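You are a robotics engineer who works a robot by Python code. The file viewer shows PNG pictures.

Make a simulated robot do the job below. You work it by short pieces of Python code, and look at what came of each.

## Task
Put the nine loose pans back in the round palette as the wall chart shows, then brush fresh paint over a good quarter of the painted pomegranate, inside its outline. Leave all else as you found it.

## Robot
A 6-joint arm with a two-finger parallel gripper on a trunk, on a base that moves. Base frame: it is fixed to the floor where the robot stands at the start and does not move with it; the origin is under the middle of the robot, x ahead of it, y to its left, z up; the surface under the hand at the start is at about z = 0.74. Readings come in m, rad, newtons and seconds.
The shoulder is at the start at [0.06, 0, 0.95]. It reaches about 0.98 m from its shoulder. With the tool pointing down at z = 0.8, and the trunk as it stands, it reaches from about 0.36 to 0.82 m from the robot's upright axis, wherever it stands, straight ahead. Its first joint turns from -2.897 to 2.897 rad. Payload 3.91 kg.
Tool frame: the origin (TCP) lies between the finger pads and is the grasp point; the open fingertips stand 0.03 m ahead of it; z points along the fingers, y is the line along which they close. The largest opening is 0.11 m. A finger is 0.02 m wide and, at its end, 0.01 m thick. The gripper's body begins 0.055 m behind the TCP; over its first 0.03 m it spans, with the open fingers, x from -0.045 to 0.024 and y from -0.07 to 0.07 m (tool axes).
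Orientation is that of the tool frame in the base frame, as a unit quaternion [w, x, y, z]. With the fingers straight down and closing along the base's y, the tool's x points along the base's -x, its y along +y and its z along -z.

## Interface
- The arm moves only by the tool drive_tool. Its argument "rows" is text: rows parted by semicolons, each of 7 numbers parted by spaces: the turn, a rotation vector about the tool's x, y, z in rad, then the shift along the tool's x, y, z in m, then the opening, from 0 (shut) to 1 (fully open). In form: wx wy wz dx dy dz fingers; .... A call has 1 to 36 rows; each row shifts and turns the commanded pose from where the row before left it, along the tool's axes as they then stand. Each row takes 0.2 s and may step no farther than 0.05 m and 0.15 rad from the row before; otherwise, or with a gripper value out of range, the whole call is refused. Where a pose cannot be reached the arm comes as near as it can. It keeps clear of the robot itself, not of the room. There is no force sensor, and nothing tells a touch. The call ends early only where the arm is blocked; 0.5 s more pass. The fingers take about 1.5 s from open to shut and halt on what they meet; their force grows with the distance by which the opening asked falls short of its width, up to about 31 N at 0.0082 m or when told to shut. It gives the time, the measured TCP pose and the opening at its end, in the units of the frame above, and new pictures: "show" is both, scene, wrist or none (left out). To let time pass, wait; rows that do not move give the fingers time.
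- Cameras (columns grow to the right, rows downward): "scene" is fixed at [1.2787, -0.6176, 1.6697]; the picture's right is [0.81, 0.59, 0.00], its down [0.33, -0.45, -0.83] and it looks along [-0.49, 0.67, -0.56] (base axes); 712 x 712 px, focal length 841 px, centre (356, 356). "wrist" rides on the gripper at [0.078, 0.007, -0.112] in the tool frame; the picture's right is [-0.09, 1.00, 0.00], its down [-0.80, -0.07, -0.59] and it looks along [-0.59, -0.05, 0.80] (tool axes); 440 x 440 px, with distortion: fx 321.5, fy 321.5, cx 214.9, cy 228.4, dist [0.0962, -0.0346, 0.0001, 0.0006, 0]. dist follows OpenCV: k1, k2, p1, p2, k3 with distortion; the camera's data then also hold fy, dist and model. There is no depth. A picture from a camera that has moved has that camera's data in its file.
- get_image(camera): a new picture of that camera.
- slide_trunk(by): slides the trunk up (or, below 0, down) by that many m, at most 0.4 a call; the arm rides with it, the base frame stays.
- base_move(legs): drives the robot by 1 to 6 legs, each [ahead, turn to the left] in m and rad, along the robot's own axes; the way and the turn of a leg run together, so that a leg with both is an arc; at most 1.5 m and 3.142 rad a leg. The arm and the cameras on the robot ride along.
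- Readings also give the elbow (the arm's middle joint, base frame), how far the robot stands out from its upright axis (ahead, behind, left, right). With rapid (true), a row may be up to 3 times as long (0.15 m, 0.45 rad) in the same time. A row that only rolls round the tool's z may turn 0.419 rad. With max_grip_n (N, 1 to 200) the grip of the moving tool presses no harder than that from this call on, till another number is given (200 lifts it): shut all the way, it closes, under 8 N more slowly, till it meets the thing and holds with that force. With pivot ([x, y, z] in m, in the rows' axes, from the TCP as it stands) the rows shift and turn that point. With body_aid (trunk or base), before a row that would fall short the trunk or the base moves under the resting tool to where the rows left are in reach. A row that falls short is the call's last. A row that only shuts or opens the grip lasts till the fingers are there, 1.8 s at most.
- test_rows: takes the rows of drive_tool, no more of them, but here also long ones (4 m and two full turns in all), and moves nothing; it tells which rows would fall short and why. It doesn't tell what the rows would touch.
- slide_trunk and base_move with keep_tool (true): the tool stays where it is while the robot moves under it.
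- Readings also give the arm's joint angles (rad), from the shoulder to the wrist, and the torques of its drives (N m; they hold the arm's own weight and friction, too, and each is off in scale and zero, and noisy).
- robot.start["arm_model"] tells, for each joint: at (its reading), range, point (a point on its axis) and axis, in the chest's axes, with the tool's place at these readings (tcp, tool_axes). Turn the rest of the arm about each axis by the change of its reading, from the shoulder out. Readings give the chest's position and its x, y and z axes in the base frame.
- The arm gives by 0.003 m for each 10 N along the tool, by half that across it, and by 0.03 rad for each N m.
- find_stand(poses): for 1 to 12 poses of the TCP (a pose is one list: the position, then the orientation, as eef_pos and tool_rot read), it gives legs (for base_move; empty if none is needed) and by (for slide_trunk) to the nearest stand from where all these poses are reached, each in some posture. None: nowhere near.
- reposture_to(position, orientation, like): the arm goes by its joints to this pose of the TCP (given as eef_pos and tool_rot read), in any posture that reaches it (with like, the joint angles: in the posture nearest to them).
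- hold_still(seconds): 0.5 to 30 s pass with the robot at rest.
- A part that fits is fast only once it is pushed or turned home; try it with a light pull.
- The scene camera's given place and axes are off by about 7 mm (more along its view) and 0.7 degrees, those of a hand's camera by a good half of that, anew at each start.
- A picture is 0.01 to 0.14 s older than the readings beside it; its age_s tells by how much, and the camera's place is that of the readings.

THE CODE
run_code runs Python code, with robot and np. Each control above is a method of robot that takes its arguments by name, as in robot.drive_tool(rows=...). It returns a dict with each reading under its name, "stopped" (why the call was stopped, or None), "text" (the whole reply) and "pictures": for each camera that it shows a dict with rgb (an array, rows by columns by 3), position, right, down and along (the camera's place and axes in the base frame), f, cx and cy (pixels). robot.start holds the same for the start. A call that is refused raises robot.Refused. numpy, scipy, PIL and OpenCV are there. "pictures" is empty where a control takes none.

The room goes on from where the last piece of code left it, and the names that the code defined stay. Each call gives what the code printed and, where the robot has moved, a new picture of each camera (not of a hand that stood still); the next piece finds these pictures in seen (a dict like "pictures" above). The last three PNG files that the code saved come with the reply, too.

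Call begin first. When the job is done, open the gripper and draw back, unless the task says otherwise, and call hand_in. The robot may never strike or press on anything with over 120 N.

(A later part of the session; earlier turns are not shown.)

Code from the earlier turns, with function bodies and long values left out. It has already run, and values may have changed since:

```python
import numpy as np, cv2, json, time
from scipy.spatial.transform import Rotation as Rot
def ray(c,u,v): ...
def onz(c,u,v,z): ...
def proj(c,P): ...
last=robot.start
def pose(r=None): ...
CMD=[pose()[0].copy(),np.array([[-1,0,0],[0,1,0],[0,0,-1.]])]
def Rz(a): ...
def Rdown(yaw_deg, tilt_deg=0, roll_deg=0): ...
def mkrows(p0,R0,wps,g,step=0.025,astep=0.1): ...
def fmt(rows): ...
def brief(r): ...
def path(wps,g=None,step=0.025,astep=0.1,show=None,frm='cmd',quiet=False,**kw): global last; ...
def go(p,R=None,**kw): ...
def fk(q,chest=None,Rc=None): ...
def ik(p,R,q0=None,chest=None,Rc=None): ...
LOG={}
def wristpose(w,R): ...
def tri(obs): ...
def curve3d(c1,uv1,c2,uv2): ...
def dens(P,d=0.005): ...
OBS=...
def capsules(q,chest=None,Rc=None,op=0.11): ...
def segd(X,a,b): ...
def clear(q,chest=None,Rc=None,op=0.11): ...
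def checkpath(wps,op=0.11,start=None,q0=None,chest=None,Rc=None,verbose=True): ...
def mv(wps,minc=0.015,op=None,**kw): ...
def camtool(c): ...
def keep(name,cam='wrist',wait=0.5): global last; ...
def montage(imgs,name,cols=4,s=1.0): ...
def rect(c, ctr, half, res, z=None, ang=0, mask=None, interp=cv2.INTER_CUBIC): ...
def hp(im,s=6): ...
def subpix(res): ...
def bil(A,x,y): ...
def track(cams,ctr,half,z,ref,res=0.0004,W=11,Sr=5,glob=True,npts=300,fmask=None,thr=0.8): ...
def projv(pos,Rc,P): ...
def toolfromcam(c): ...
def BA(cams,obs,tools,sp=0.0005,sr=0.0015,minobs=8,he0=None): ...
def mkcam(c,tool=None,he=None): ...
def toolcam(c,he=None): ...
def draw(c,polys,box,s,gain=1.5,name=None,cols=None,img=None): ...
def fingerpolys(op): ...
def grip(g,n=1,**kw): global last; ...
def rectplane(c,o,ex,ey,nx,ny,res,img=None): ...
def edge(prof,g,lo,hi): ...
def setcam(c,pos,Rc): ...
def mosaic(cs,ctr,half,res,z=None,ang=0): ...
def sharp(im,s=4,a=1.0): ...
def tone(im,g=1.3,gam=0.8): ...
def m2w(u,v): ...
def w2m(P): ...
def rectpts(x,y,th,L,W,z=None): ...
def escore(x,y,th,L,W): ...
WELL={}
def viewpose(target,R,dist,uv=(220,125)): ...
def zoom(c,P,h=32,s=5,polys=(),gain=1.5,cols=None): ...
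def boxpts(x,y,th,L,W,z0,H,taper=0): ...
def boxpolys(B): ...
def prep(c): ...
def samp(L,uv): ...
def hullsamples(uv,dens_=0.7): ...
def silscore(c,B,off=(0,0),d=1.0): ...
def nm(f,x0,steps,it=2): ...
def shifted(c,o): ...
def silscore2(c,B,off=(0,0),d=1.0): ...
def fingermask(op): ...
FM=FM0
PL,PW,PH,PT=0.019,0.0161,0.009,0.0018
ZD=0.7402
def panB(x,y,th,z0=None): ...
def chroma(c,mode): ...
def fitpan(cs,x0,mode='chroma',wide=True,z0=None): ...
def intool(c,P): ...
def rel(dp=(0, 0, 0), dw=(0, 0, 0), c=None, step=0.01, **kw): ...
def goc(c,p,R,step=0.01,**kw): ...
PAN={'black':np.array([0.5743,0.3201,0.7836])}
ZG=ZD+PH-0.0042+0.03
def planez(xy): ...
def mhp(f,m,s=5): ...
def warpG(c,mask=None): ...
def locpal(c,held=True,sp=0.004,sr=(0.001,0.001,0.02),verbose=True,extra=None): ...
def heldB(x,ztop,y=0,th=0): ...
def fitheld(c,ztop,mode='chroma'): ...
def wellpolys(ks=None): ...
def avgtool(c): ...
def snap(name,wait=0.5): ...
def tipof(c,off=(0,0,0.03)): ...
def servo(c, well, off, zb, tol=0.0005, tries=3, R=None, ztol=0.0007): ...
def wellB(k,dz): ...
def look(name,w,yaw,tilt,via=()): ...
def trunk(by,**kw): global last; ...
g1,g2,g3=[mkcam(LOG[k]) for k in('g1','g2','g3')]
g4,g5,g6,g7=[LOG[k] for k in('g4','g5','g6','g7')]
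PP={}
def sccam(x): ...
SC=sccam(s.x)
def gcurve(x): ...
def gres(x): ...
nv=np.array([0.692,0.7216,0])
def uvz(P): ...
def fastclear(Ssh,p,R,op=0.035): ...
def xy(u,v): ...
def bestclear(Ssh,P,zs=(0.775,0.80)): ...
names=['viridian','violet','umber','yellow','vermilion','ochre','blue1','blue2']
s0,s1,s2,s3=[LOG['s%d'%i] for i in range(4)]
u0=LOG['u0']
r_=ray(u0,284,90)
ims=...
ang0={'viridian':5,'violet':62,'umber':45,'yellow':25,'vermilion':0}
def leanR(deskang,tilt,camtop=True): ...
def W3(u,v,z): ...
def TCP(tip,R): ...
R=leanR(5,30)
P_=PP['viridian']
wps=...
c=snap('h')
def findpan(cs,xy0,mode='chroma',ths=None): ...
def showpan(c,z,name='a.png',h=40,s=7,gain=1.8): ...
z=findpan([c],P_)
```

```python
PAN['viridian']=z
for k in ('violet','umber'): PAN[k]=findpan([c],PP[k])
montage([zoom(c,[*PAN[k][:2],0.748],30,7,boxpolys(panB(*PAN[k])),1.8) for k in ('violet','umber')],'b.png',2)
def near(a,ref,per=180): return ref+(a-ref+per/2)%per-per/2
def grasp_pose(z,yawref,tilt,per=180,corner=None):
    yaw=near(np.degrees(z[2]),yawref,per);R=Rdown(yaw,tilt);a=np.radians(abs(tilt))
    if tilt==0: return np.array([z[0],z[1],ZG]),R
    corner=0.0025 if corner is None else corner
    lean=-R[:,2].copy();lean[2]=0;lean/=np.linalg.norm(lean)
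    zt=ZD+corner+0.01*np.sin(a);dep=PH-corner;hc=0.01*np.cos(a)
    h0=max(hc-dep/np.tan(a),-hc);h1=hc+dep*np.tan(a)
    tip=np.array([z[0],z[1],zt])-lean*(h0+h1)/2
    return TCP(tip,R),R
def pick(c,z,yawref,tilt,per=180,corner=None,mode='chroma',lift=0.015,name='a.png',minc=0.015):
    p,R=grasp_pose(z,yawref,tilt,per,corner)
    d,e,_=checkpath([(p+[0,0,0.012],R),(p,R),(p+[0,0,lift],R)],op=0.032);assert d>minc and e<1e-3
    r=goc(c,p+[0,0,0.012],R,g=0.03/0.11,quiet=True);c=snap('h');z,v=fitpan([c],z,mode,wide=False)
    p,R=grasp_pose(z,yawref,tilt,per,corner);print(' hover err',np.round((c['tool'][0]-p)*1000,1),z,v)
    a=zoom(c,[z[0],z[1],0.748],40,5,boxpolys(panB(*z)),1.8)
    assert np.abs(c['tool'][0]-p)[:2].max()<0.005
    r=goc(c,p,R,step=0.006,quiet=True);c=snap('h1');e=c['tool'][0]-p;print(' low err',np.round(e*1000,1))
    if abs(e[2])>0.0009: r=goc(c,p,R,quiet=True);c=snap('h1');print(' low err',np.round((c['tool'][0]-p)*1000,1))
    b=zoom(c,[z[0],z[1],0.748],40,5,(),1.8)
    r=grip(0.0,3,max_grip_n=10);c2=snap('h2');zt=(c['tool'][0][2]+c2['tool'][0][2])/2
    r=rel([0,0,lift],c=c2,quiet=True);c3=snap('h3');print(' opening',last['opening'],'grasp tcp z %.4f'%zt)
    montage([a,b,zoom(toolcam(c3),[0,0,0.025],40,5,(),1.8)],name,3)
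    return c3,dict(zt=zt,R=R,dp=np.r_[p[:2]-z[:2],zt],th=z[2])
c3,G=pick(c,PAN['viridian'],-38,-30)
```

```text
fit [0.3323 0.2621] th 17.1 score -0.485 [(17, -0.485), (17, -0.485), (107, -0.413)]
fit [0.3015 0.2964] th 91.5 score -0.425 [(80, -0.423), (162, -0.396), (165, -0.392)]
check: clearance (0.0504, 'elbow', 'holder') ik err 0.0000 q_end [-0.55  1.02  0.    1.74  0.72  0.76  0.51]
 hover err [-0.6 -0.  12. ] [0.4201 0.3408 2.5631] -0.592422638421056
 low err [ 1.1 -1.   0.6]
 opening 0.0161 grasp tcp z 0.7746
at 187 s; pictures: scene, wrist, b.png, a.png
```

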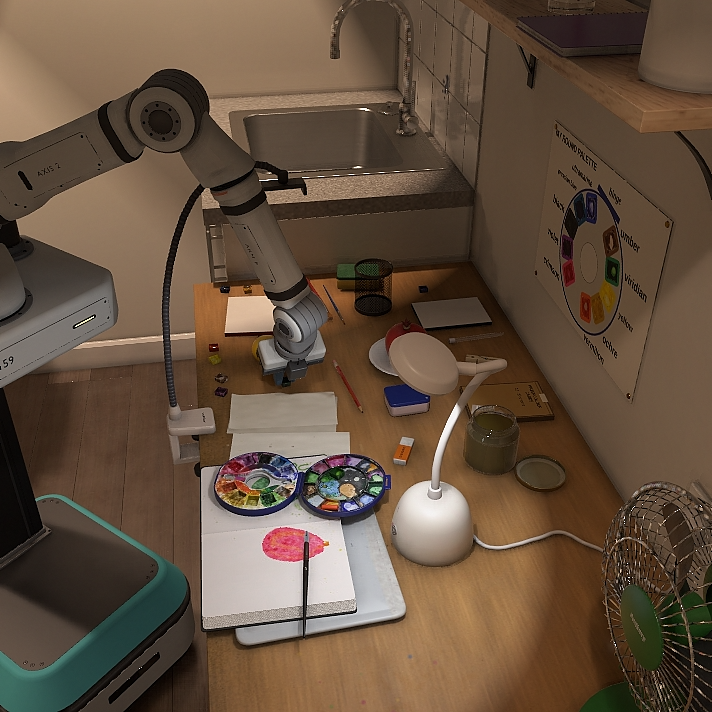

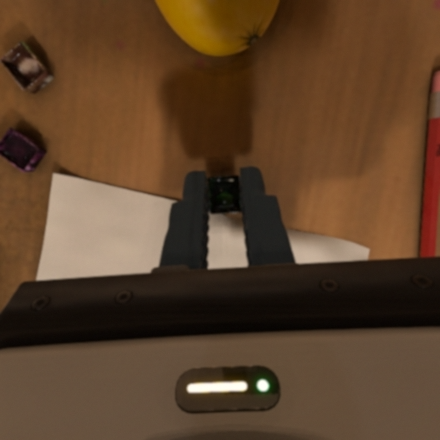

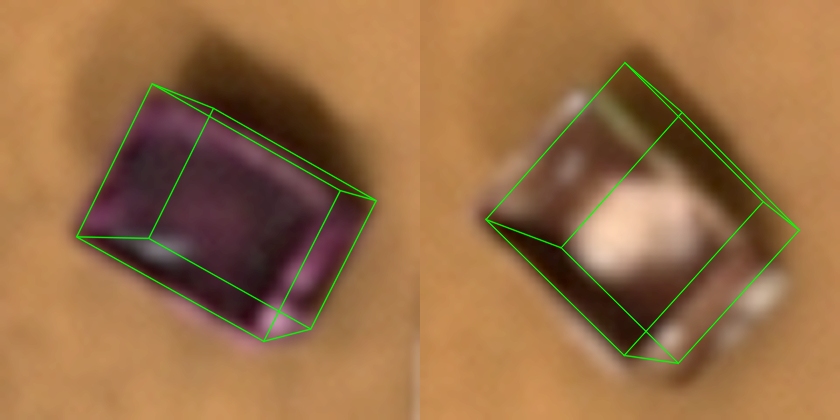

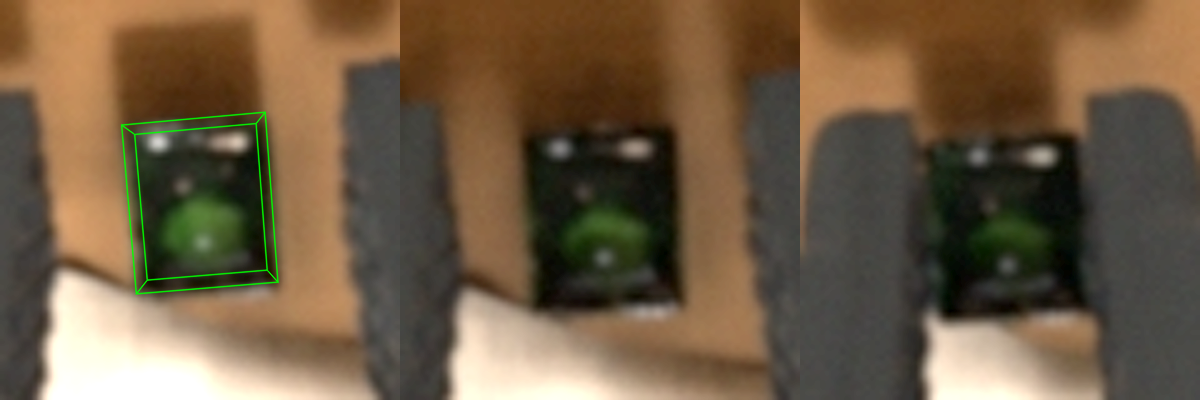

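```python
def setdown(xy_,G,R=None,drop=0.0006,via=(),minc=0.02):
    R=G['R'] if R is None else R;dR=R@G['R'].T;d=dR@np.r_[G['dp'][:2],0];p=np.array([xy_[0]+d[0],xy_[1]+d[1],G['zt']+drop])
    r=mv(list(via)+[(p+[0,0,0.02],R)],minc=minc,op=0.02);c=snap('h')
    r=goc(c,p+[0,0,0.004],R,step=0.006,quiet=True);c=snap('h');r=goc(c,p,R,quiet=True);c=snap('h');print(' set err',np.round((c['tool'][0]-p)*1000,1))
    r=grip(0.03/0.11,2);r=rel([0,0,0.025],quiet=True)
    return np.array([xy_[0],xy_[1],G['th']+np.arctan2(dR[1,0],dR[0,0])])
STG=np.array([0.577,0.323])
z=setdown(STG,G)
R=Rdown(near(np.degrees(z[2]),-30));r=mv(([z[0],z[1],0.805],R));c=snap('h');z=findpan([c],z,ths=[z[2]]);showpan(c,z)
```

```text
check: clearance (0.0625, 'elbow', 'holder') ik err 0.0000 q_end [-0.4   1.22  0.    1.19  0.49  1.1   0.68]
t=189.3 pos [0.5848 0.3173 0.7933] open 0.0161 stopped None q [-0.405, 1.216, 0.0, 1.192, 0.485, 1.094, 0.679] chestz 1.1182
   err mm [-0.6502 -0.1816 -1.9274] rot [-0.0037  0.0009  0.0001]
 set err [-0.2  0.9  1.2]
check: clearance (0.0625, 'elbow', 'holder') ik err 0.0000 q_end [-0.56  1.04  0.    1.48 -0.    0.62  1.14]
t=195.7 pos [0.5761 0.3244 0.8046] open 0.0299 stopped None q [-0.559, 1.038, 0.0, 1.484, 0.007, 0.62, 1.136] chestz 1.1182
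   err mm [-0.9  1.4 -0.4] rot [ 0.0044  0.0008 -0.0036]
fit [0.5761 0.3251] th 146.9 score -0.603 []
at 196 s; pictures: scene, wrist, a.png
```

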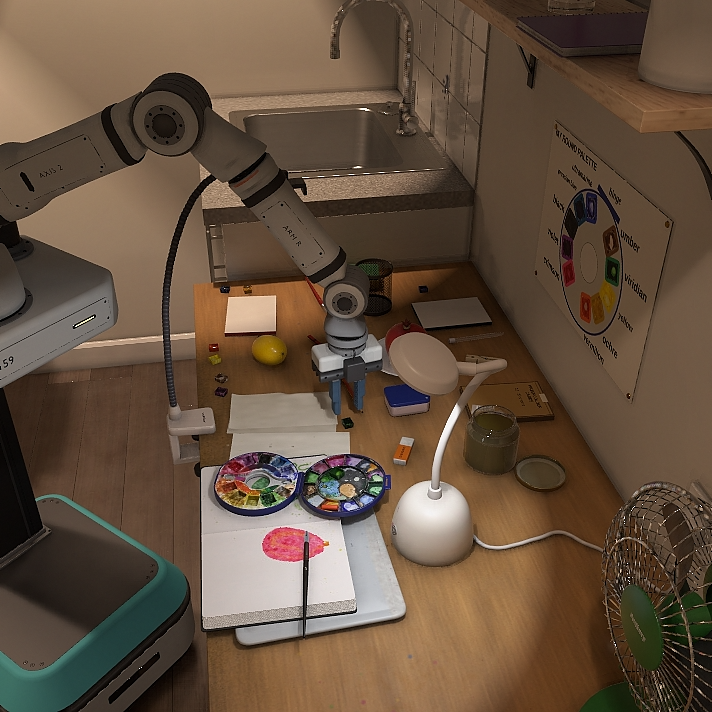

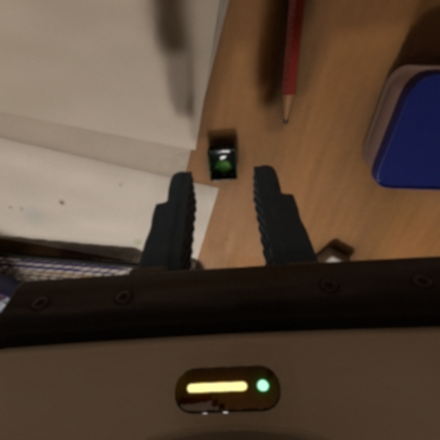

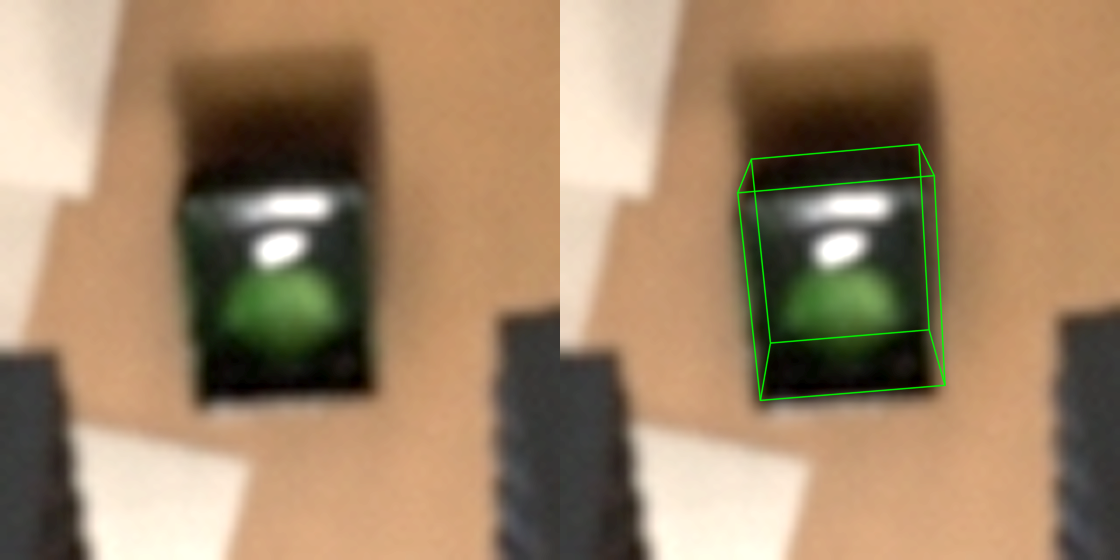

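```python
c3,G=pick(c,z,-30,0,lift=0.03)
def held_report(G,cs,name='b.png',x=None):
    ztop=G['zt']-(ZD+PH);ims=[]
    for c in cs:
        print('ztop %.4f'%ztop,'rgb',fitheld(c,ztop,'rgb'),'chroma',fitheld(c,ztop))
        tc=toolcam(c);im,gx,gy=rectplane(tc,(0,0,ztop),(0,1,0),(-1,0,0),500,640,0.00005);im=tone(im,1.8).copy()
        for xx in np.arange(-0.015,0.0151,0.001):
            v=int(round(319.5-xx/0.00005));cv2.line(im,(0,v),(22 if abs(round(xx*1000))%5==0 else 10,v),(0,255,0),1)
        for xx in (-PL/2,PL/2):
            v=int(round(319.5-(xx+(x or 0))/0.00005));cv2.line(im,(60,v),(130,v),(0,255,255),1);cv2.line(im,(370,v),(440,v),(0,255,255),1)
        ims.append(im)
    montage(ims,name,len(ims));return ztop
w_=WELL['viridian'];R=Rdown(w_[2])
r=mv([([0.575,0.3,0.85],None),([w_[0],w_[1],0.85],R),([w_[0],w_[1],0.82],R)],op=0.02)
c=locpal(snap('h'));ztop=held_report(G,[c3,c])
```

```text
check: clearance (0.0471, 'elbow', 'holder') ik err 0.0000 q_end [-0.56  1.04  0.    1.48 -0.    0.62  1.14]
 hover err [-0.3 -0.6 11.6] [0.5763 0.325  2.5768] -0.5835984250152461
 low err [0.1 0.6 0.5]
 opening 0.0162 grasp tcp z 0.7757
check: clearance (0.0705, 'fore', 'holder') ik err 0.0000 q_end [-0.13  0.93  0.    1.7  -0.    0.52  0.65]
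t=206.0 pos [0.6101 0.0774 0.8196] open 0.0162 stopped None q [-0.138, 0.922, 0.0, 1.714, -0.003, 0.504, 0.663] chestz 1.1182
   err mm [-2.4861  3.1196 -0.4   ] rot [-0.001  -0.0039 -0.0091]
  loc d mm [ 0.54 -0.53 -0.36] mrad [-0.9 -0.1  7.8] ncc 0.90 n 22537 sd [0.02 0.02 0.05] tcp [610.4   75.98 819.66]
ztop 0.0265 rgb [(np.float64(-4.6), np.float32(0.32)), (np.float64(-0.7), np.float32(0.32))] chroma [(np.float64(-1.6), np.float32(0.51)), (np.float64(0.1), np.float32(1.0))]
ztop 0.0265 rgb [(np.float64(-1.0), np.float32(0.2)), (np.float64(-1.2), np.float32(0.57))] chroma [(np.float64(-1.4), np.float32(0.58)), (np.float64(0.0), np.float32(0.97))]
at 206 s; pictures: scene, wrist, a.png, b.png
```

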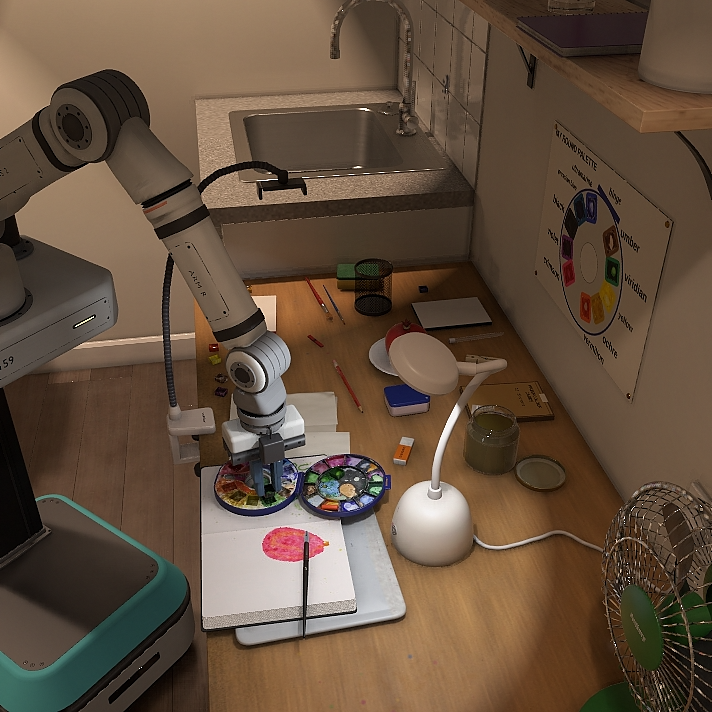

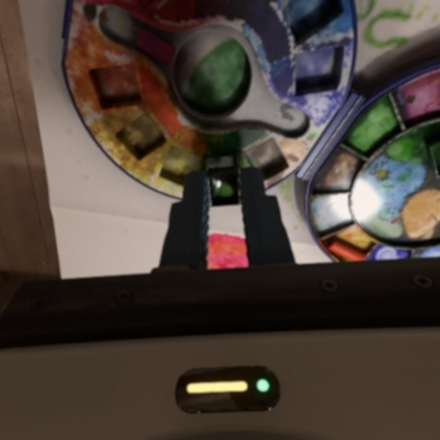

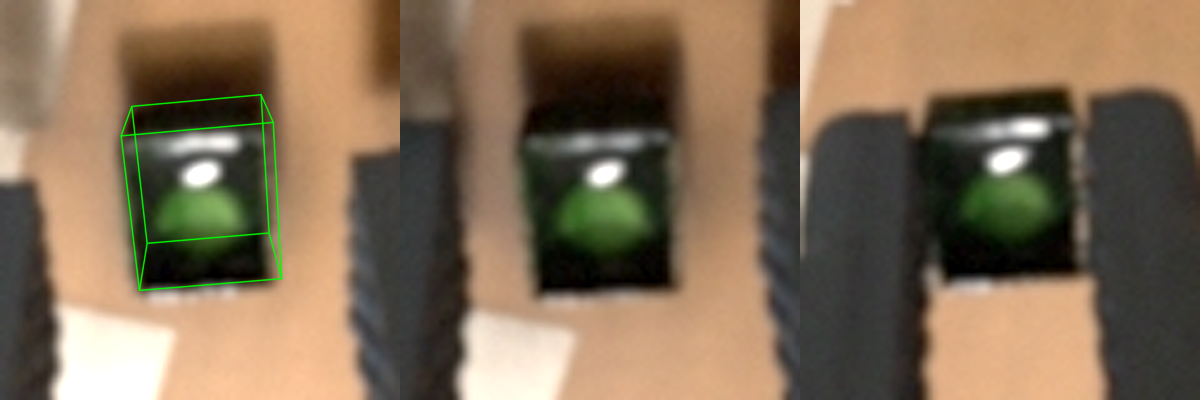

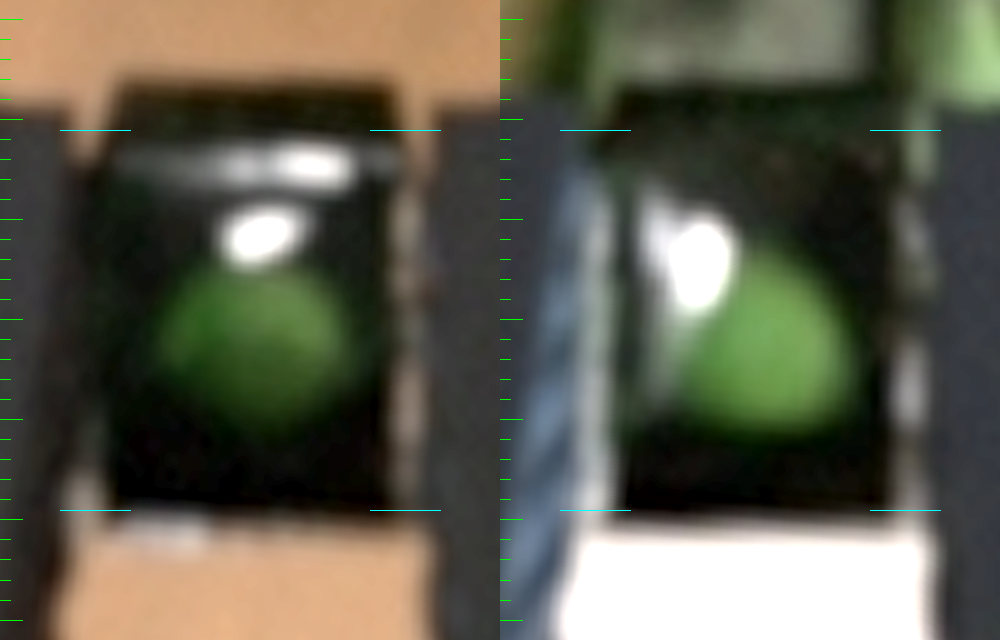

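```python
def insert(c,well,xo,ztop,R=None,gap=0.0012,name='a.png'):
    off=(xo,0,ztop+PH);prot=ztop+PH-0.03
    c,e=servo(c,well,off,0.004,tries=2,tol=0.001,R=R,ztol=0.001)
    c,e=servo(c,well,off,0.0012,tries=4,R=R)
    assert np.abs(e[:2]).max()<0.0009
    a=zoom(c,tipof(c),42,5,wellpolys([well]),2.2);ca=c
    c,e=servo(c,well,off,-0.0018,tries=1,R=R)
    c,e=servo(c,well,off,-(prot-gap),tries=2,tol=0.0007,R=R,ztol=0.0008)
    b=zoom(c,tipof(c),42,5,wellpolys([well]),2.2)
    # did the pan shift in the grip?
    tc=toolcam(c);u,v=np.round(proj(tc,[xo,0,ztop])[0]).astype(int);A=ca['rgb'][v-12:v+13,u-10:u+11];Bm=c['rgb'][v-20:v+21,u-14:u+15]
    dx,dy,mx=subpix(cv2.matchTemplate(Bm,A,cv2.TM_CCOEFF_NORMED));print('  shift in grip px %.1f %.1f (%.2f)'%(dx-4,dy-8,mx),'open',last['opening'])
    return c,[a,b],(dx-4,dy-8,mx)
def release(c,well,ims,name='a.png'):
    r=grip(0.0205/0.11,3);r=rel([0,0,0.012],c=c,quiet=True);r=grip(0.045/0.11,1);c=locpal(snap('h'),held=False)
    montage(ims+[zoom(c,wellB(well,0)[4:].mean(0),42,5,(),2.2),zoom(c,wellB(well,0)[4:].mean(0),42,5,wellpolys([well]),2.2)],name,4);return c
c,ims,sh=insert(c,'viridian',-0.0012,ztop)
if abs(sh[1])<1.0: c=release(c,'viridian',ims)
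else: montage(ims,'a.png',2)
```

```text
zb 4.0 err mm [ 0.65 -0.56  0.92] rot [-2.2 -3.9 -1.6] ncc 0.89 d [ 0.5 -0.5 -0.3] tq -31.32 -4.63
  zb 1.2 err mm [-0.68 -0.34 -0.68] rot [-0.7  9.4  7. ] ncc 0.88 d [ 0.5  0.8 -0.7] tq -31.56 -4.64
  zb 1.2 err mm [ 0.75  0.52 -0.14] rot [-3.1 -3.1 -2.1] ncc 0.89 d [ 0.7 -0.8 -0.2] tq -31.07 -4.69
  zb 1.2 err mm [-0.66 -0.48  0.38] rot [ 3.8  2.2 -2.3] ncc 0.88 d [ 1.5 -0.7 -0.7] tq -30.71 -4.33
  zb 1.2 err mm [ 0.81  0.01 -0.27] rot [ 0.5 -1.7  3.1] ncc 0.89 d [ 0.1  0.5 -0.5] tq -30.63 -4.65
  zb -1.8 err mm [-0.45  0.3   0.32] rot [ 0.3 -1.   3. ] ncc 0.88 d [ 0.5 -0.1 -0.6] tq -31.09 -4.64
  zb -4.3 err mm [-0.08 -0.27  0.1 ] rot [ 2.  -0.6 -9.4] ncc 0.89 d [-0.1  0.1 -1. ] tq -30.82 -4.72
  shift in grip px 0.1 0.2 (1.00) open 0.0162
  loc d mm [-0.4  -0.07 -0.62] mrad [-1.2  0.3  4.5] ncc 0.92 n 24702 sd [0.02 0.02 0.04] tcp [610.89  74.89 816.5 ]
at 217 s; pictures: scene, wrist, a.png
```

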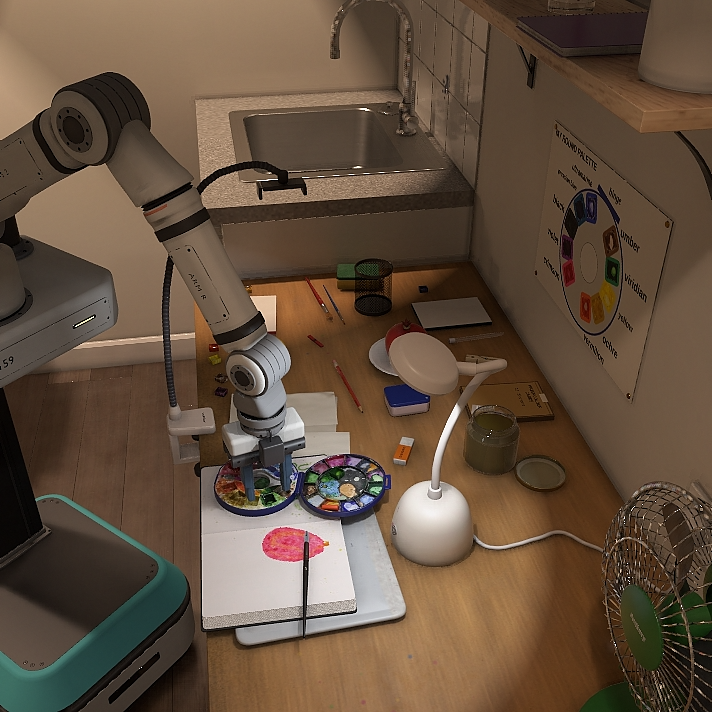

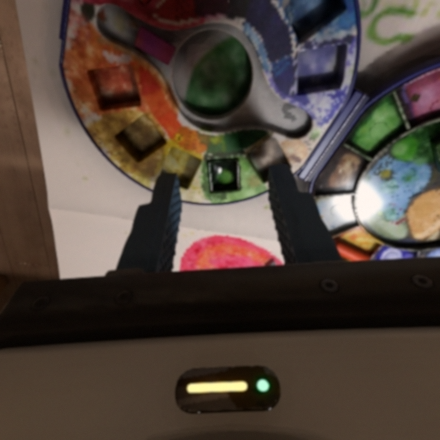

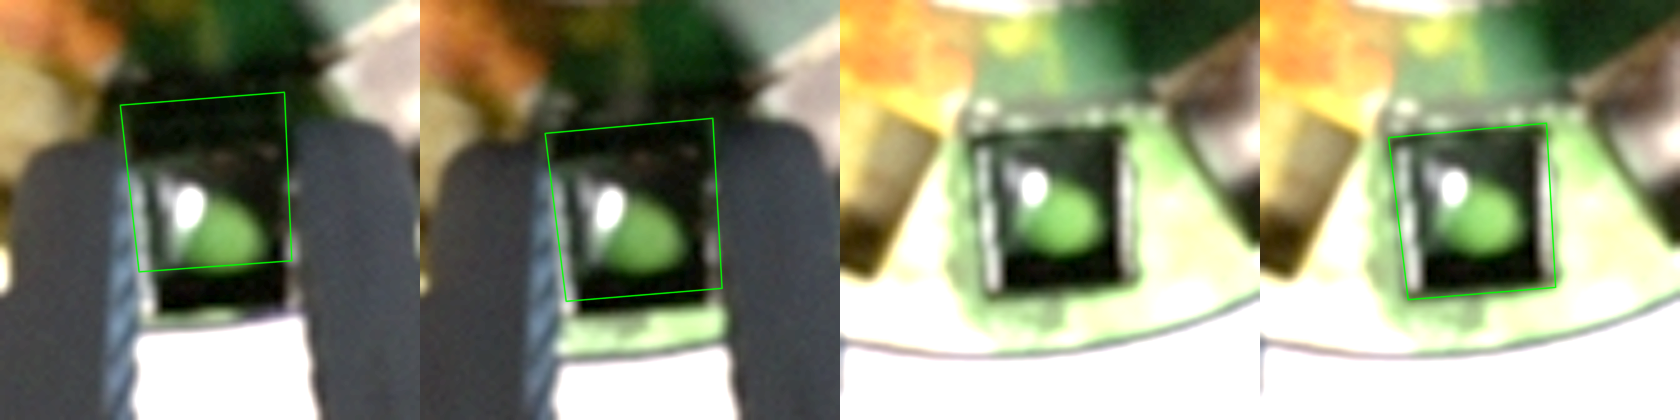

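```python
def servo(c,well,off,zb,tol=0.0005,tries=3,R=None,ztol=0.0007):
    w_=WELL[well];R=Rdown(w_[2]) if R is None else R;tgt=np.array([w_[0],w_[1],planez(w_[:2])[0]+zb]);off=np.array(off)
    for i in range(tries):
        p,Rm=c['tool'];d=tgt-(p+Rm@off)
        big=np.linalg.norm(Rot.from_matrix(Rm@R.T).as_rotvec())>0.014;Rn=R if big else Rm
        for k in range(3):
            if abs(d[k])<0.0013: d[k]*=0.65
        r=goc(c,p+Rm@off+d-Rn@off,Rn,step=0.004,quiet=True);assert not r['stopped']
        c=locpal(snap('h'),verbose=False);e=tipof(c,off)-tgt
        print('  zb %.1f err mm'%(zb*1000),np.round(e*1000,2),'rot',np.round(Rot.from_matrix(c['tool'][1]@R.T).as_rotvec()*1000,1),'ncc %.2f'%c['ncc'],'d',np.round(c['dx'][:3]*1000,1),'tq',last['joint torques'][1],last['joint torques'][3])
        assert c['ncc']>0.75
        if np.abs(e[:2]).max()<tol and abs(e[2])<ztol: break
    return c,e
def base(legs,**kw):
    global last
    last=robot.base_move(legs=legs,**kw);CMD[0],CMD[1]=pose();brief(last);b=last['robot x, y, heading'];print('  base',b,'uv',uvz([b[0],b[1],0])[:2],'deg',np.degrees(b[2]),'chest',last['chest position']);return last
def checkbase(legs):
    x,y,h=last['robot x, y, heading'];q=last['joint angles'];cz=last['chest position'][2];w=(9,)
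    for a,tn in legs:
        for k in range(20):
            h+=tn/40;x+=a/20*np.cos(h);y+=a/20*np.sin(h);h+=tn/40
            w=min(w,clear(q,[x,y,cz],Rz(h),last['opening']))
    print('base check',w,'end uv',uvz([x,y,0])[:2],np.degrees(h));return w[0]
r=rel([0,0,0.05],c=c,step=0.02,quiet=True)
r=mv([([0.55,-0.1,0.98],Rdown(-30)),([0.30,-0.40,1.0],Rdown(-40))])
legs=[[-0.14,0],[0,np.radians(46.2)],[0.077,0]]
assert checkbase(legs)>0.04
r=base(legs);print(r['text'])
```

```text
check: clearance (0.1182, 'wrist', 'lamphead') ik err 0.0000 q_end [ 1.03  0.43  0.    2.02  0.    0.69 -0.33]
t=223.9 pos [ 0.302  -0.4006  1.0011] open 0.0451 stopped None q [1.03, 0.431, 0.0, 2.016, 0.005, 0.693, -0.34] chestz 1.1195
   err mm [ 2.  -0.6  1.1] rot [-0.0014 -0.0038  0.004 ]
base check (0.1558, 'f1', 'goose') end uv [-0.1037 -0.019 ] 46.085408440973815
t=228.9 pos [ 0.4161 -0.0051  1.0002] open 0.0451 stopped None q [1.026, 0.431, 0.0, 2.016, -0.002, 0.689, -0.332] chestz 1.1192
  base [-0.0829, 0.0524, 0.806] uv [-0.0961 -0.0196] deg 46.18039828754436 chest [-0.0833, 0.0535, 1.1192]
time: 228.9
eef_pos: [0.4161, -0.0051, 1.0002]
tool_rot: [0.002, -0.057, 0.998, -0.001]
opening: 0.0451
joint angles: [1.026, 0.431, 0.0, 2.016, -0.002, 0.689, -0.332]
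joint torques: [-0.55, -22.2, 0.66, -5.89, 0.21, 0.04, 0.01]
elbow: [0.1556, 0.0549, 1.463]
trunk travel left (down, up): [-0.543, 0.067]
robot x, y, heading: [-0.0829, 0.0524, 0.806]
stands out: [0.359, 0.26, 0.263, 0.459]
chest position: [-0.0833, 0.0535, 1.1192]
chest axes: [[0.6906, 0.7233, -0.0004], [-0.7233, 0.6906, 0.0], [0.0003, 0.0002, 1.0]]
at 229 s; pictures: scene, wrist
```

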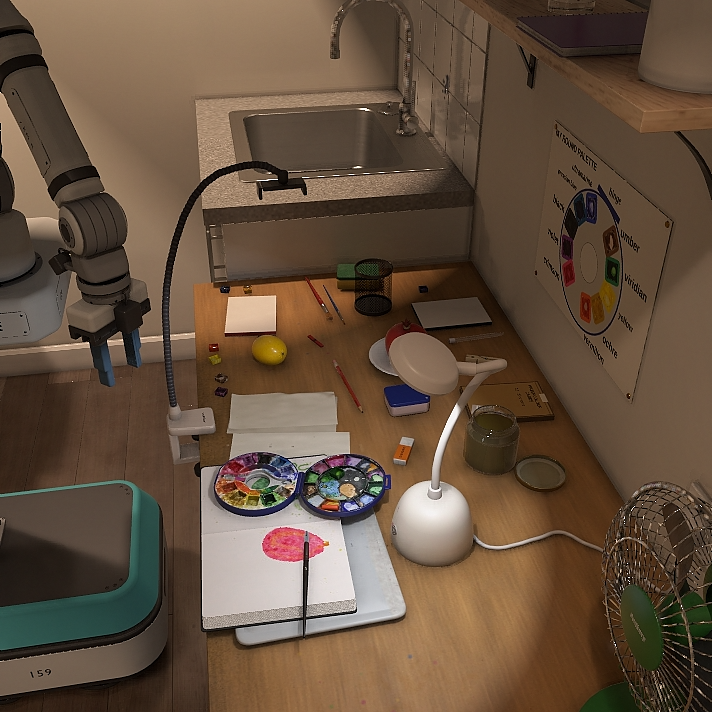

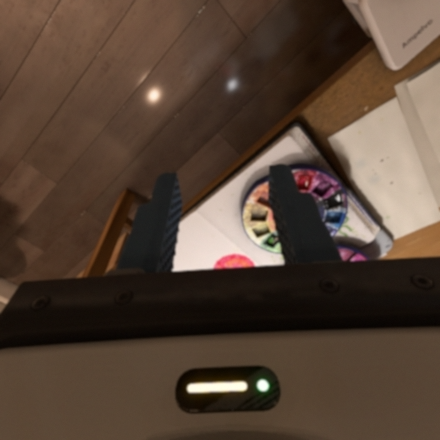

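```python
c=snap('h');draw(c,wellpolys(),(200,130,400,270),4,1.5,'b.png')
YD=46.2
UPR=[(W3(0.30,0.36,1.0),Rdown(YD)),(W3(0.27,0.36,1.27),Rdown(YD)),(W3(-0.17,0.40,1.27),Rdown(YD)),(W3(-0.19,0.42,0.95),Rdown(YD))]
r=mv(UPR,step=0.035,minc=0.04,op=0.05)
r=mv((W3(-0.12,0.42,0.82),Rdown(YD)),minc=0.04,op=0.05)
c=snap('h')
for k in ('yellow','vermilion'): PAN[k]=findpan([c],PP[k])
montage([zoom(c,[*PAN[k][:2],0.748],30,7,pp,1.5) for k in ('yellow','vermilion') for pp in ((),boxpolys(panB(*PAN[k])))],'a.png',4)
```

```text
check: clearance (0.0959, 'f2', 'goose') ik err 0.0000 q_end [-0.24  0.41  0.    2.28 -0.    0.45  0.24]
t=237.9 pos [0.1536 0.4328 0.9501] open 0.0451 stopped None q [-0.236, 0.407, 0.0, 2.276, 0.0, 0.461, 0.237] chestz 1.1192
   err mm [ 0.064 -1.752  0.1  ] rot [-0.0026  0.0011  0.0011]
check: clearance (0.0692, 'f2', 'lemon') ik err 0.0000 q_end [-0.06  0.74  0.    2.28 -0.    0.12  0.06]
t=239.6 pos [0.2043 0.3871 0.8202] open 0.0451 stopped None q [-0.061, 0.74, 0.0, 2.281, -0.002, 0.117, 0.066] chestz 1.1192
   err mm [0.252 0.988 0.2  ] rot [ 0.0034 -0.0029  0.0011]
fit [0.2483 0.3334] th 73.4 score -0.457 [(73, -0.457), (73, -0.457), (158, -0.428)]
fit [0.2162 0.3632] th 44.2 score -0.666 [(43, -0.666), (43, -0.666), (135, -0.509)]
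at 240 s; pictures: scene, wrist, b.png, a.png
```

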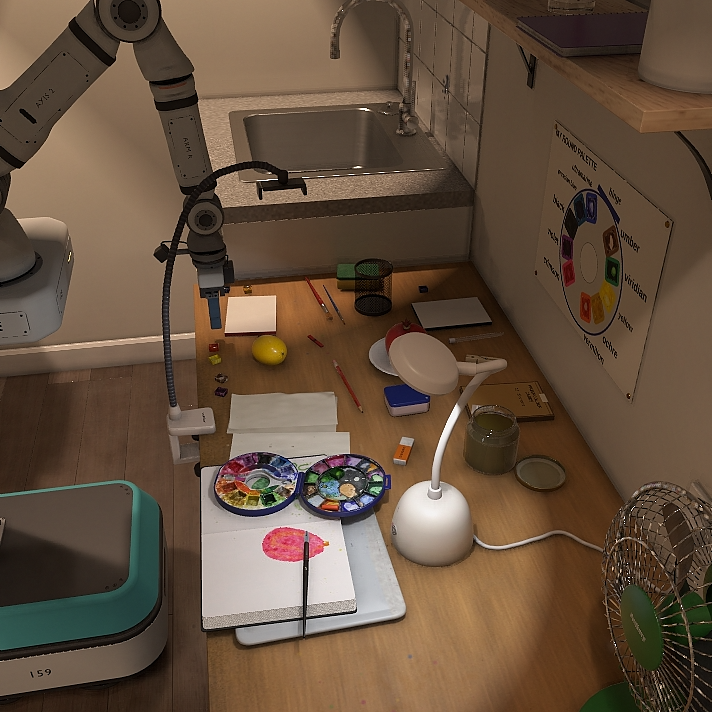

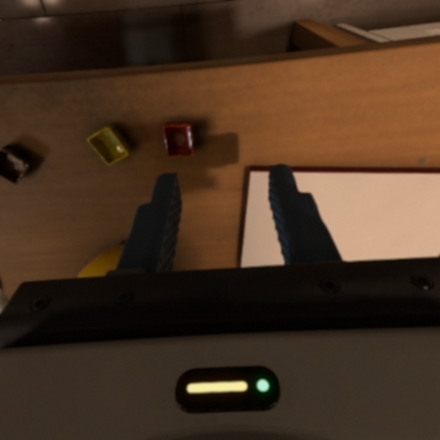

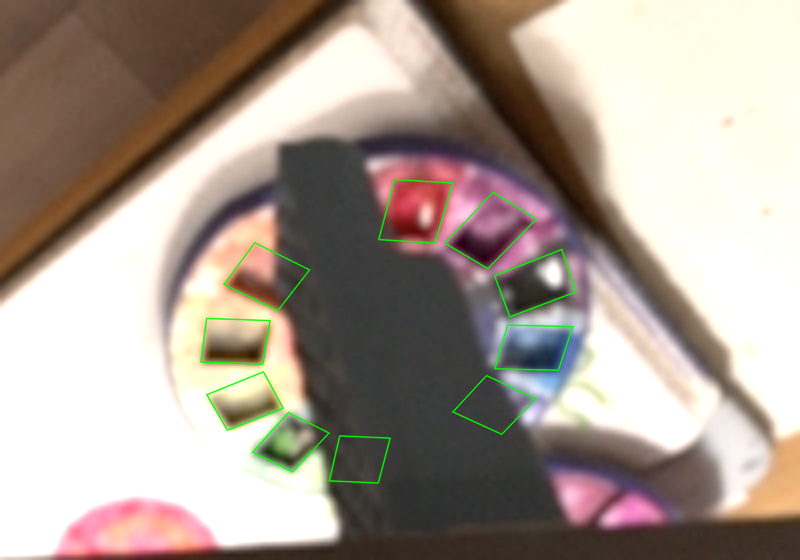

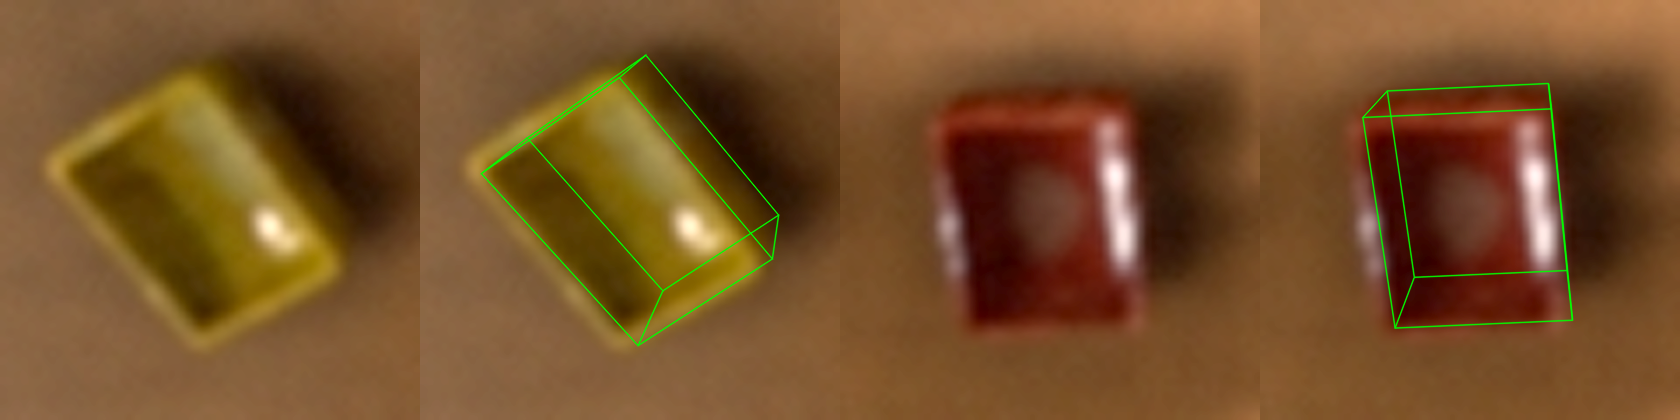

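```python
def chestat(z): return np.r_[last['chest position'][:2],z]
def crossing(yaw,z=1.255): return [(W3(-0.19,0.42,0.95),Rdown(yaw)),(W3(-0.16,0.40,z),Rdown(yaw)),(W3(0.25,0.38,z),Rdown(yaw)),(W3(0.30,0.42,0.95),Rdown(yaw))]
for cz in (0.9,0.95,1.0,1.04):
    print(cz);q0,_=ik(W3(-0.19,0.42,0.95),Rdown(YD),None,chestat(cz))
    checkpath(crossing(YD),0.02,(W3(-0.19,0.42,0.95),Rdown(YD)),q0,chestat(cz))
    print([ik(p,R,q0,chestat(cz))[0][5].round(2) for p,R in crossing(YD)])
    for k in ('vermilion','yellow'):
        p,R=grasp_pose(PAN[k],YD,0);q,e=ik(p,R,None,chestat(cz));print('  ',k,q.round(2),round(e,4),clear(q,chestat(cz),None,0.03))
```

```text
0.9
check: clearance (0.0801, 'f2', 'goose') ik err 0.0022 q_end [ 0.81  0.4   0.    1.54 -0.    1.2  -0.81]
[np.float64(1.07), np.float64(1.91), np.float64(2.01), np.float64(1.2)]
   vermilion [ 0.01  0.27  0.    2.31 -0.    0.55  0.03] 0.0 (0.0587, 'body', 'lemon')
   yellow [ 0.12  0.28  0.    2.3  -0.    0.56 -0.6 ] 0.0 (0.0441, 'body', 'lemon')
0.95
check: clearance (0.0801, 'f2', 'goose') ik err 0.0000 q_end [ 0.81  0.44  0.    1.62 -0.    1.08 -0.81]
[np.float64(0.93), np.float64(1.76), np.float64(1.83), np.float64(1.08)]
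   vermilion [ 0.01  0.4   0.    2.34 -0.    0.41  0.03] 0.0 (0.0587, 'body', 'lemon')
   yellow [ 0.12  0.4   0.    2.33 -0.    0.41 -0.6 ] 0.0 (0.0441, 'body', 'lemon')
1.0
check: clearance (0.0801, 'f2', 'goose') ik err 0.0000 q_end [ 0.81  0.49  0.    1.68 -0.    0.97 -0.81]
[np.float64(0.79), np.float64(1.63), np.float64(1.68), np.float64(0.97)]
   vermilion [ 0.01  0.53  0.    2.34 -0.    0.27  0.03] 0.0 (0.0587, 'body', 'lemon')
   yellow [ 0.12  0.53  0.    2.33 -0.    0.28 -0.6 ] 0.0 (0.0373, 'fore', 'goose')
1.04
check: clearance (0.0801, 'f2', 'goose') ik err 0.0000 q_end [ 0.81  0.55  0.    1.72 -0.    0.88 -0.81]
[np.float64(0.67), np.float64(1.52), np.float64(1.56), np.float64(0.88)]
   vermilion [ 0.01  0.64  0.    2.33 -0.    0.17  0.03] 0.0 (0.0587, 'body', 'lemon')
   yellow [ 0.12  0.64  0.    2.32 -0.    0.18 -0.6 ] 0.0 (0.0308, 'fore', 'goose')
at 240 s; pictures: none, as the robot has not moved
```

```python
r=mv((W3(-0.19,0.42,1.08),Rdown(YD)),minc=0.04,op=0.05,step=0.035)
def trunkto(z,minc=0.025):
    cz=last['chest position'][2];w=min(clear(last['joint angles'],chestat(zz),None,last['opening']) for zz in np.linspace(cz,z,15));print('trunk check',w,'tcp z ->',last['eef_pos'][2]+z-cz);assert w[0]>minc and last['eef_pos'][2]+z-cz>0.83
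    return trunk(z-cz)
trunkto(0.95)
z=PAN['vermilion'];R=Rdown(near(np.degrees(z[2]),YD))
r=mv([(W3(-0.12,0.42,0.84),R),([z[0],z[1],0.80],R)],minc=0.03,op=0.045,g=0.03/0.11);c=snap('h');z=findpan([c],z,ths=[z[2]])
c3,G=pick(c,z,YD,0,lift=0.03);ztop=held_report(G,[c3])
```

```text
check: clearance (0.0758, 'f2', 'lemon') ik err 0.0000 q_end [-0.24  0.14  0.    2.18 -0.    0.82  0.24]
t=242.1 pos [0.1535 0.4341 1.081 ] open 0.0451 stopped None q [-0.239, 0.136, 0.0, 2.178, -0.002, 0.827, 0.243] chestz 1.1191
   err mm [-0.036 -0.452  1.   ] rot [-0.0018 -0.0008  0.0011]
trunk check (0.1178, 'body', 'goose') tcp z -> 0.9118999999999997
t=244.7 pos [0.1539 0.4357 0.9125] open 0.0451 stopped None q [-0.239, 0.14, 0.0, 2.175, 0.0, 0.826, 0.243] chestz 0.9497
check: clearance (0.0643, 'f2', 'lemon') ik err 0.0000 q_end [ 0.01  0.33  0.    2.33 -0.    0.48  0.03]
t=246.5 pos [0.2154 0.3616 0.7993] open 0.0299 stopped None q [0.009, 0.33, 0.0, 2.335, 0.014, 0.473, 0.016] chestz 0.9497
   err mm [-0.7803 -1.6417 -0.7   ] rot [0.0056 0.0023 0.0015]
fit [0.216  0.3621] th 41.9 score -0.598 []
check: clearance (0.0604, 'body', 'lemon') ik err 0.0000 q_end [ 0.01  0.32  0.    2.33 -0.    0.49  0.07]
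 hover err [ 0.3  0.6 12.1] [0.2163 0.363  0.7619] -0.5589582886267971
 low err [-0.1 -1.4 -0.1]
 opening 0.0164 grasp tcp z 0.7750
ztop 0.0258 rgb [(np.float64(-5.2), np.float32(0.13)), (np.float64(-0.9), np.float32(0.26))] chroma [(np.float64(-6.0), np.float32(0.49)), (np.float64(0.5), np.float32(0.52))]
at 254 s; pictures: scene, wrist, a.png, b.png
```

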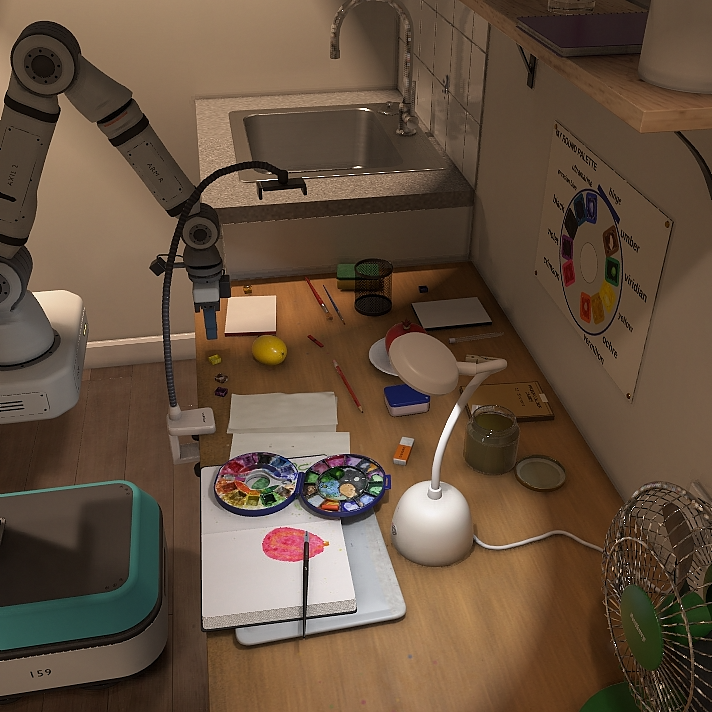

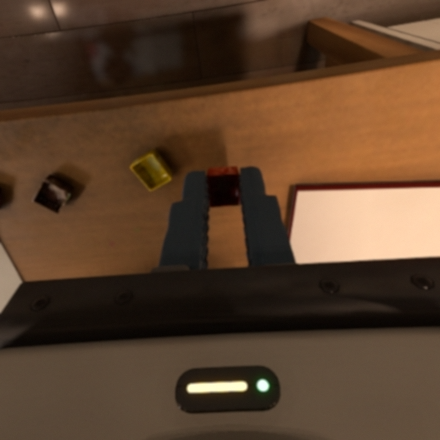

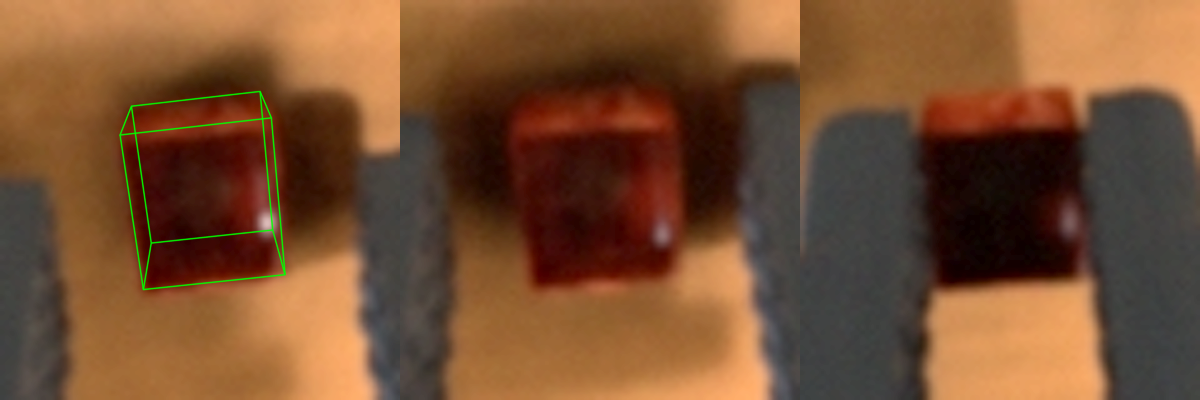

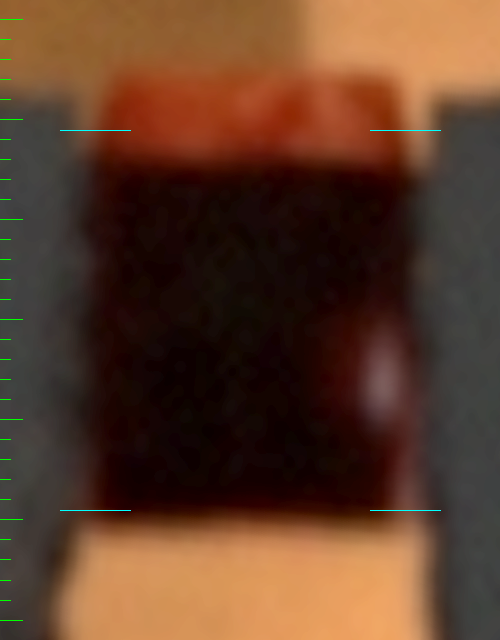

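```python
def yawof(R): return np.degrees(np.arctan2(-R[1,0],-R[0,0]))
def carry(well,yaw=None):
    w_=WELL[well];yaw=w_[2] if yaw is None else yaw;R=Rdown(yaw);p,R0=pose();y0=near(yawof(R0),20,360);ym=(y0+yaw)/2
    u_,v_,_=uvz(p)
    wps=[(W3(min(max(u_,-0.26),-0.14),v_,0.85),Rdown(y0)),(W3(-0.19,0.43,0.95),Rdown(y0)),(W3(-0.16,0.43,1.255),Rdown(y0)),(W3(0.25,0.42,1.255),Rdown(ym)),(W3(0.33,0.43,0.97),R),(W3(0.44,0.44,0.83),R)]
    r=mv(wps,step=0.035,astep=0.12,minc=0.03,op=0.02);assert not r['stopped'];cw=snap('hw')
    r=mv([([w_[0],w_[1],0.83],R),([w_[0],w_[1],0.82],R)],op=0.02,minc=0.03);c=locpal(snap('h'));return cw,c
cw,c=carry('vermilion');ztop=held_report(G,[c3,cw,c])
```

```text
check: clearance (0.0628, 'f1', 'goose') ik err 0.0000 q_end [ 0.93  0.86  0.    1.22 -0.    1.06  1.92]
t=263.6 pos [0.6229 0.0161 0.8275] open 0.0164 stopped None q [0.93, 0.866, 0.0, 1.213, 0.003, 1.066, 1.911] chestz 0.9497
   err mm [ 0.916  3.076 -2.5  ] rot [0.0051 0.0031 0.0101]
check: clearance (0.127, 'upper', 'goose') ik err 0.0000 q_end [ 0.87  0.68  0.    1.59 -0.    0.87  1.98]
t=265.5 pos [0.5465 0.0577 0.8195] open 0.0164 stopped None q [0.874, 0.686, 0.0, 1.59, -0.005, 0.866, 1.983] chestz 0.9497
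   err mm [ 0.9187  0.1154 -0.5   ] rot [-0.0045 -0.0004 -0.0006]
  loc d mm [ 0.32 -1.46 -0.44] mrad [-1.   0.8  4.5] ncc 0.95 n 22620 sd [0.02 0.02 0.04] tcp [546.6   56.77 819.67]
ztop 0.0258 rgb [(np.float64(-5.2), np.float32(0.13)), (np.float64(-0.9), np.float32(0.26))] chroma [(np.float64(-6.0), np.float32(0.49)), (np.float64(0.5), np.float32(0.52))]
ztop 0.0258 rgb [(np.float64(-0.8), np.float32(0.28)), (np.float64(-1.2), np.float32(0.4))] chroma [(np.float64(-5.7), np.float32(0.43)), (np.float64(-0.3), np.float32(0.52))]
ztop 0.0258 rgb [(np.float64(-5.5), np.float32(0.19)), (np.float64(-1.1), np.float32(0.43))] chroma [(np.float64(-5.8), np.float32(0.41)), (np.float64(-0.3), np.float32(0.77))]
at 266 s; pictures: scene, wrist, b.png
```

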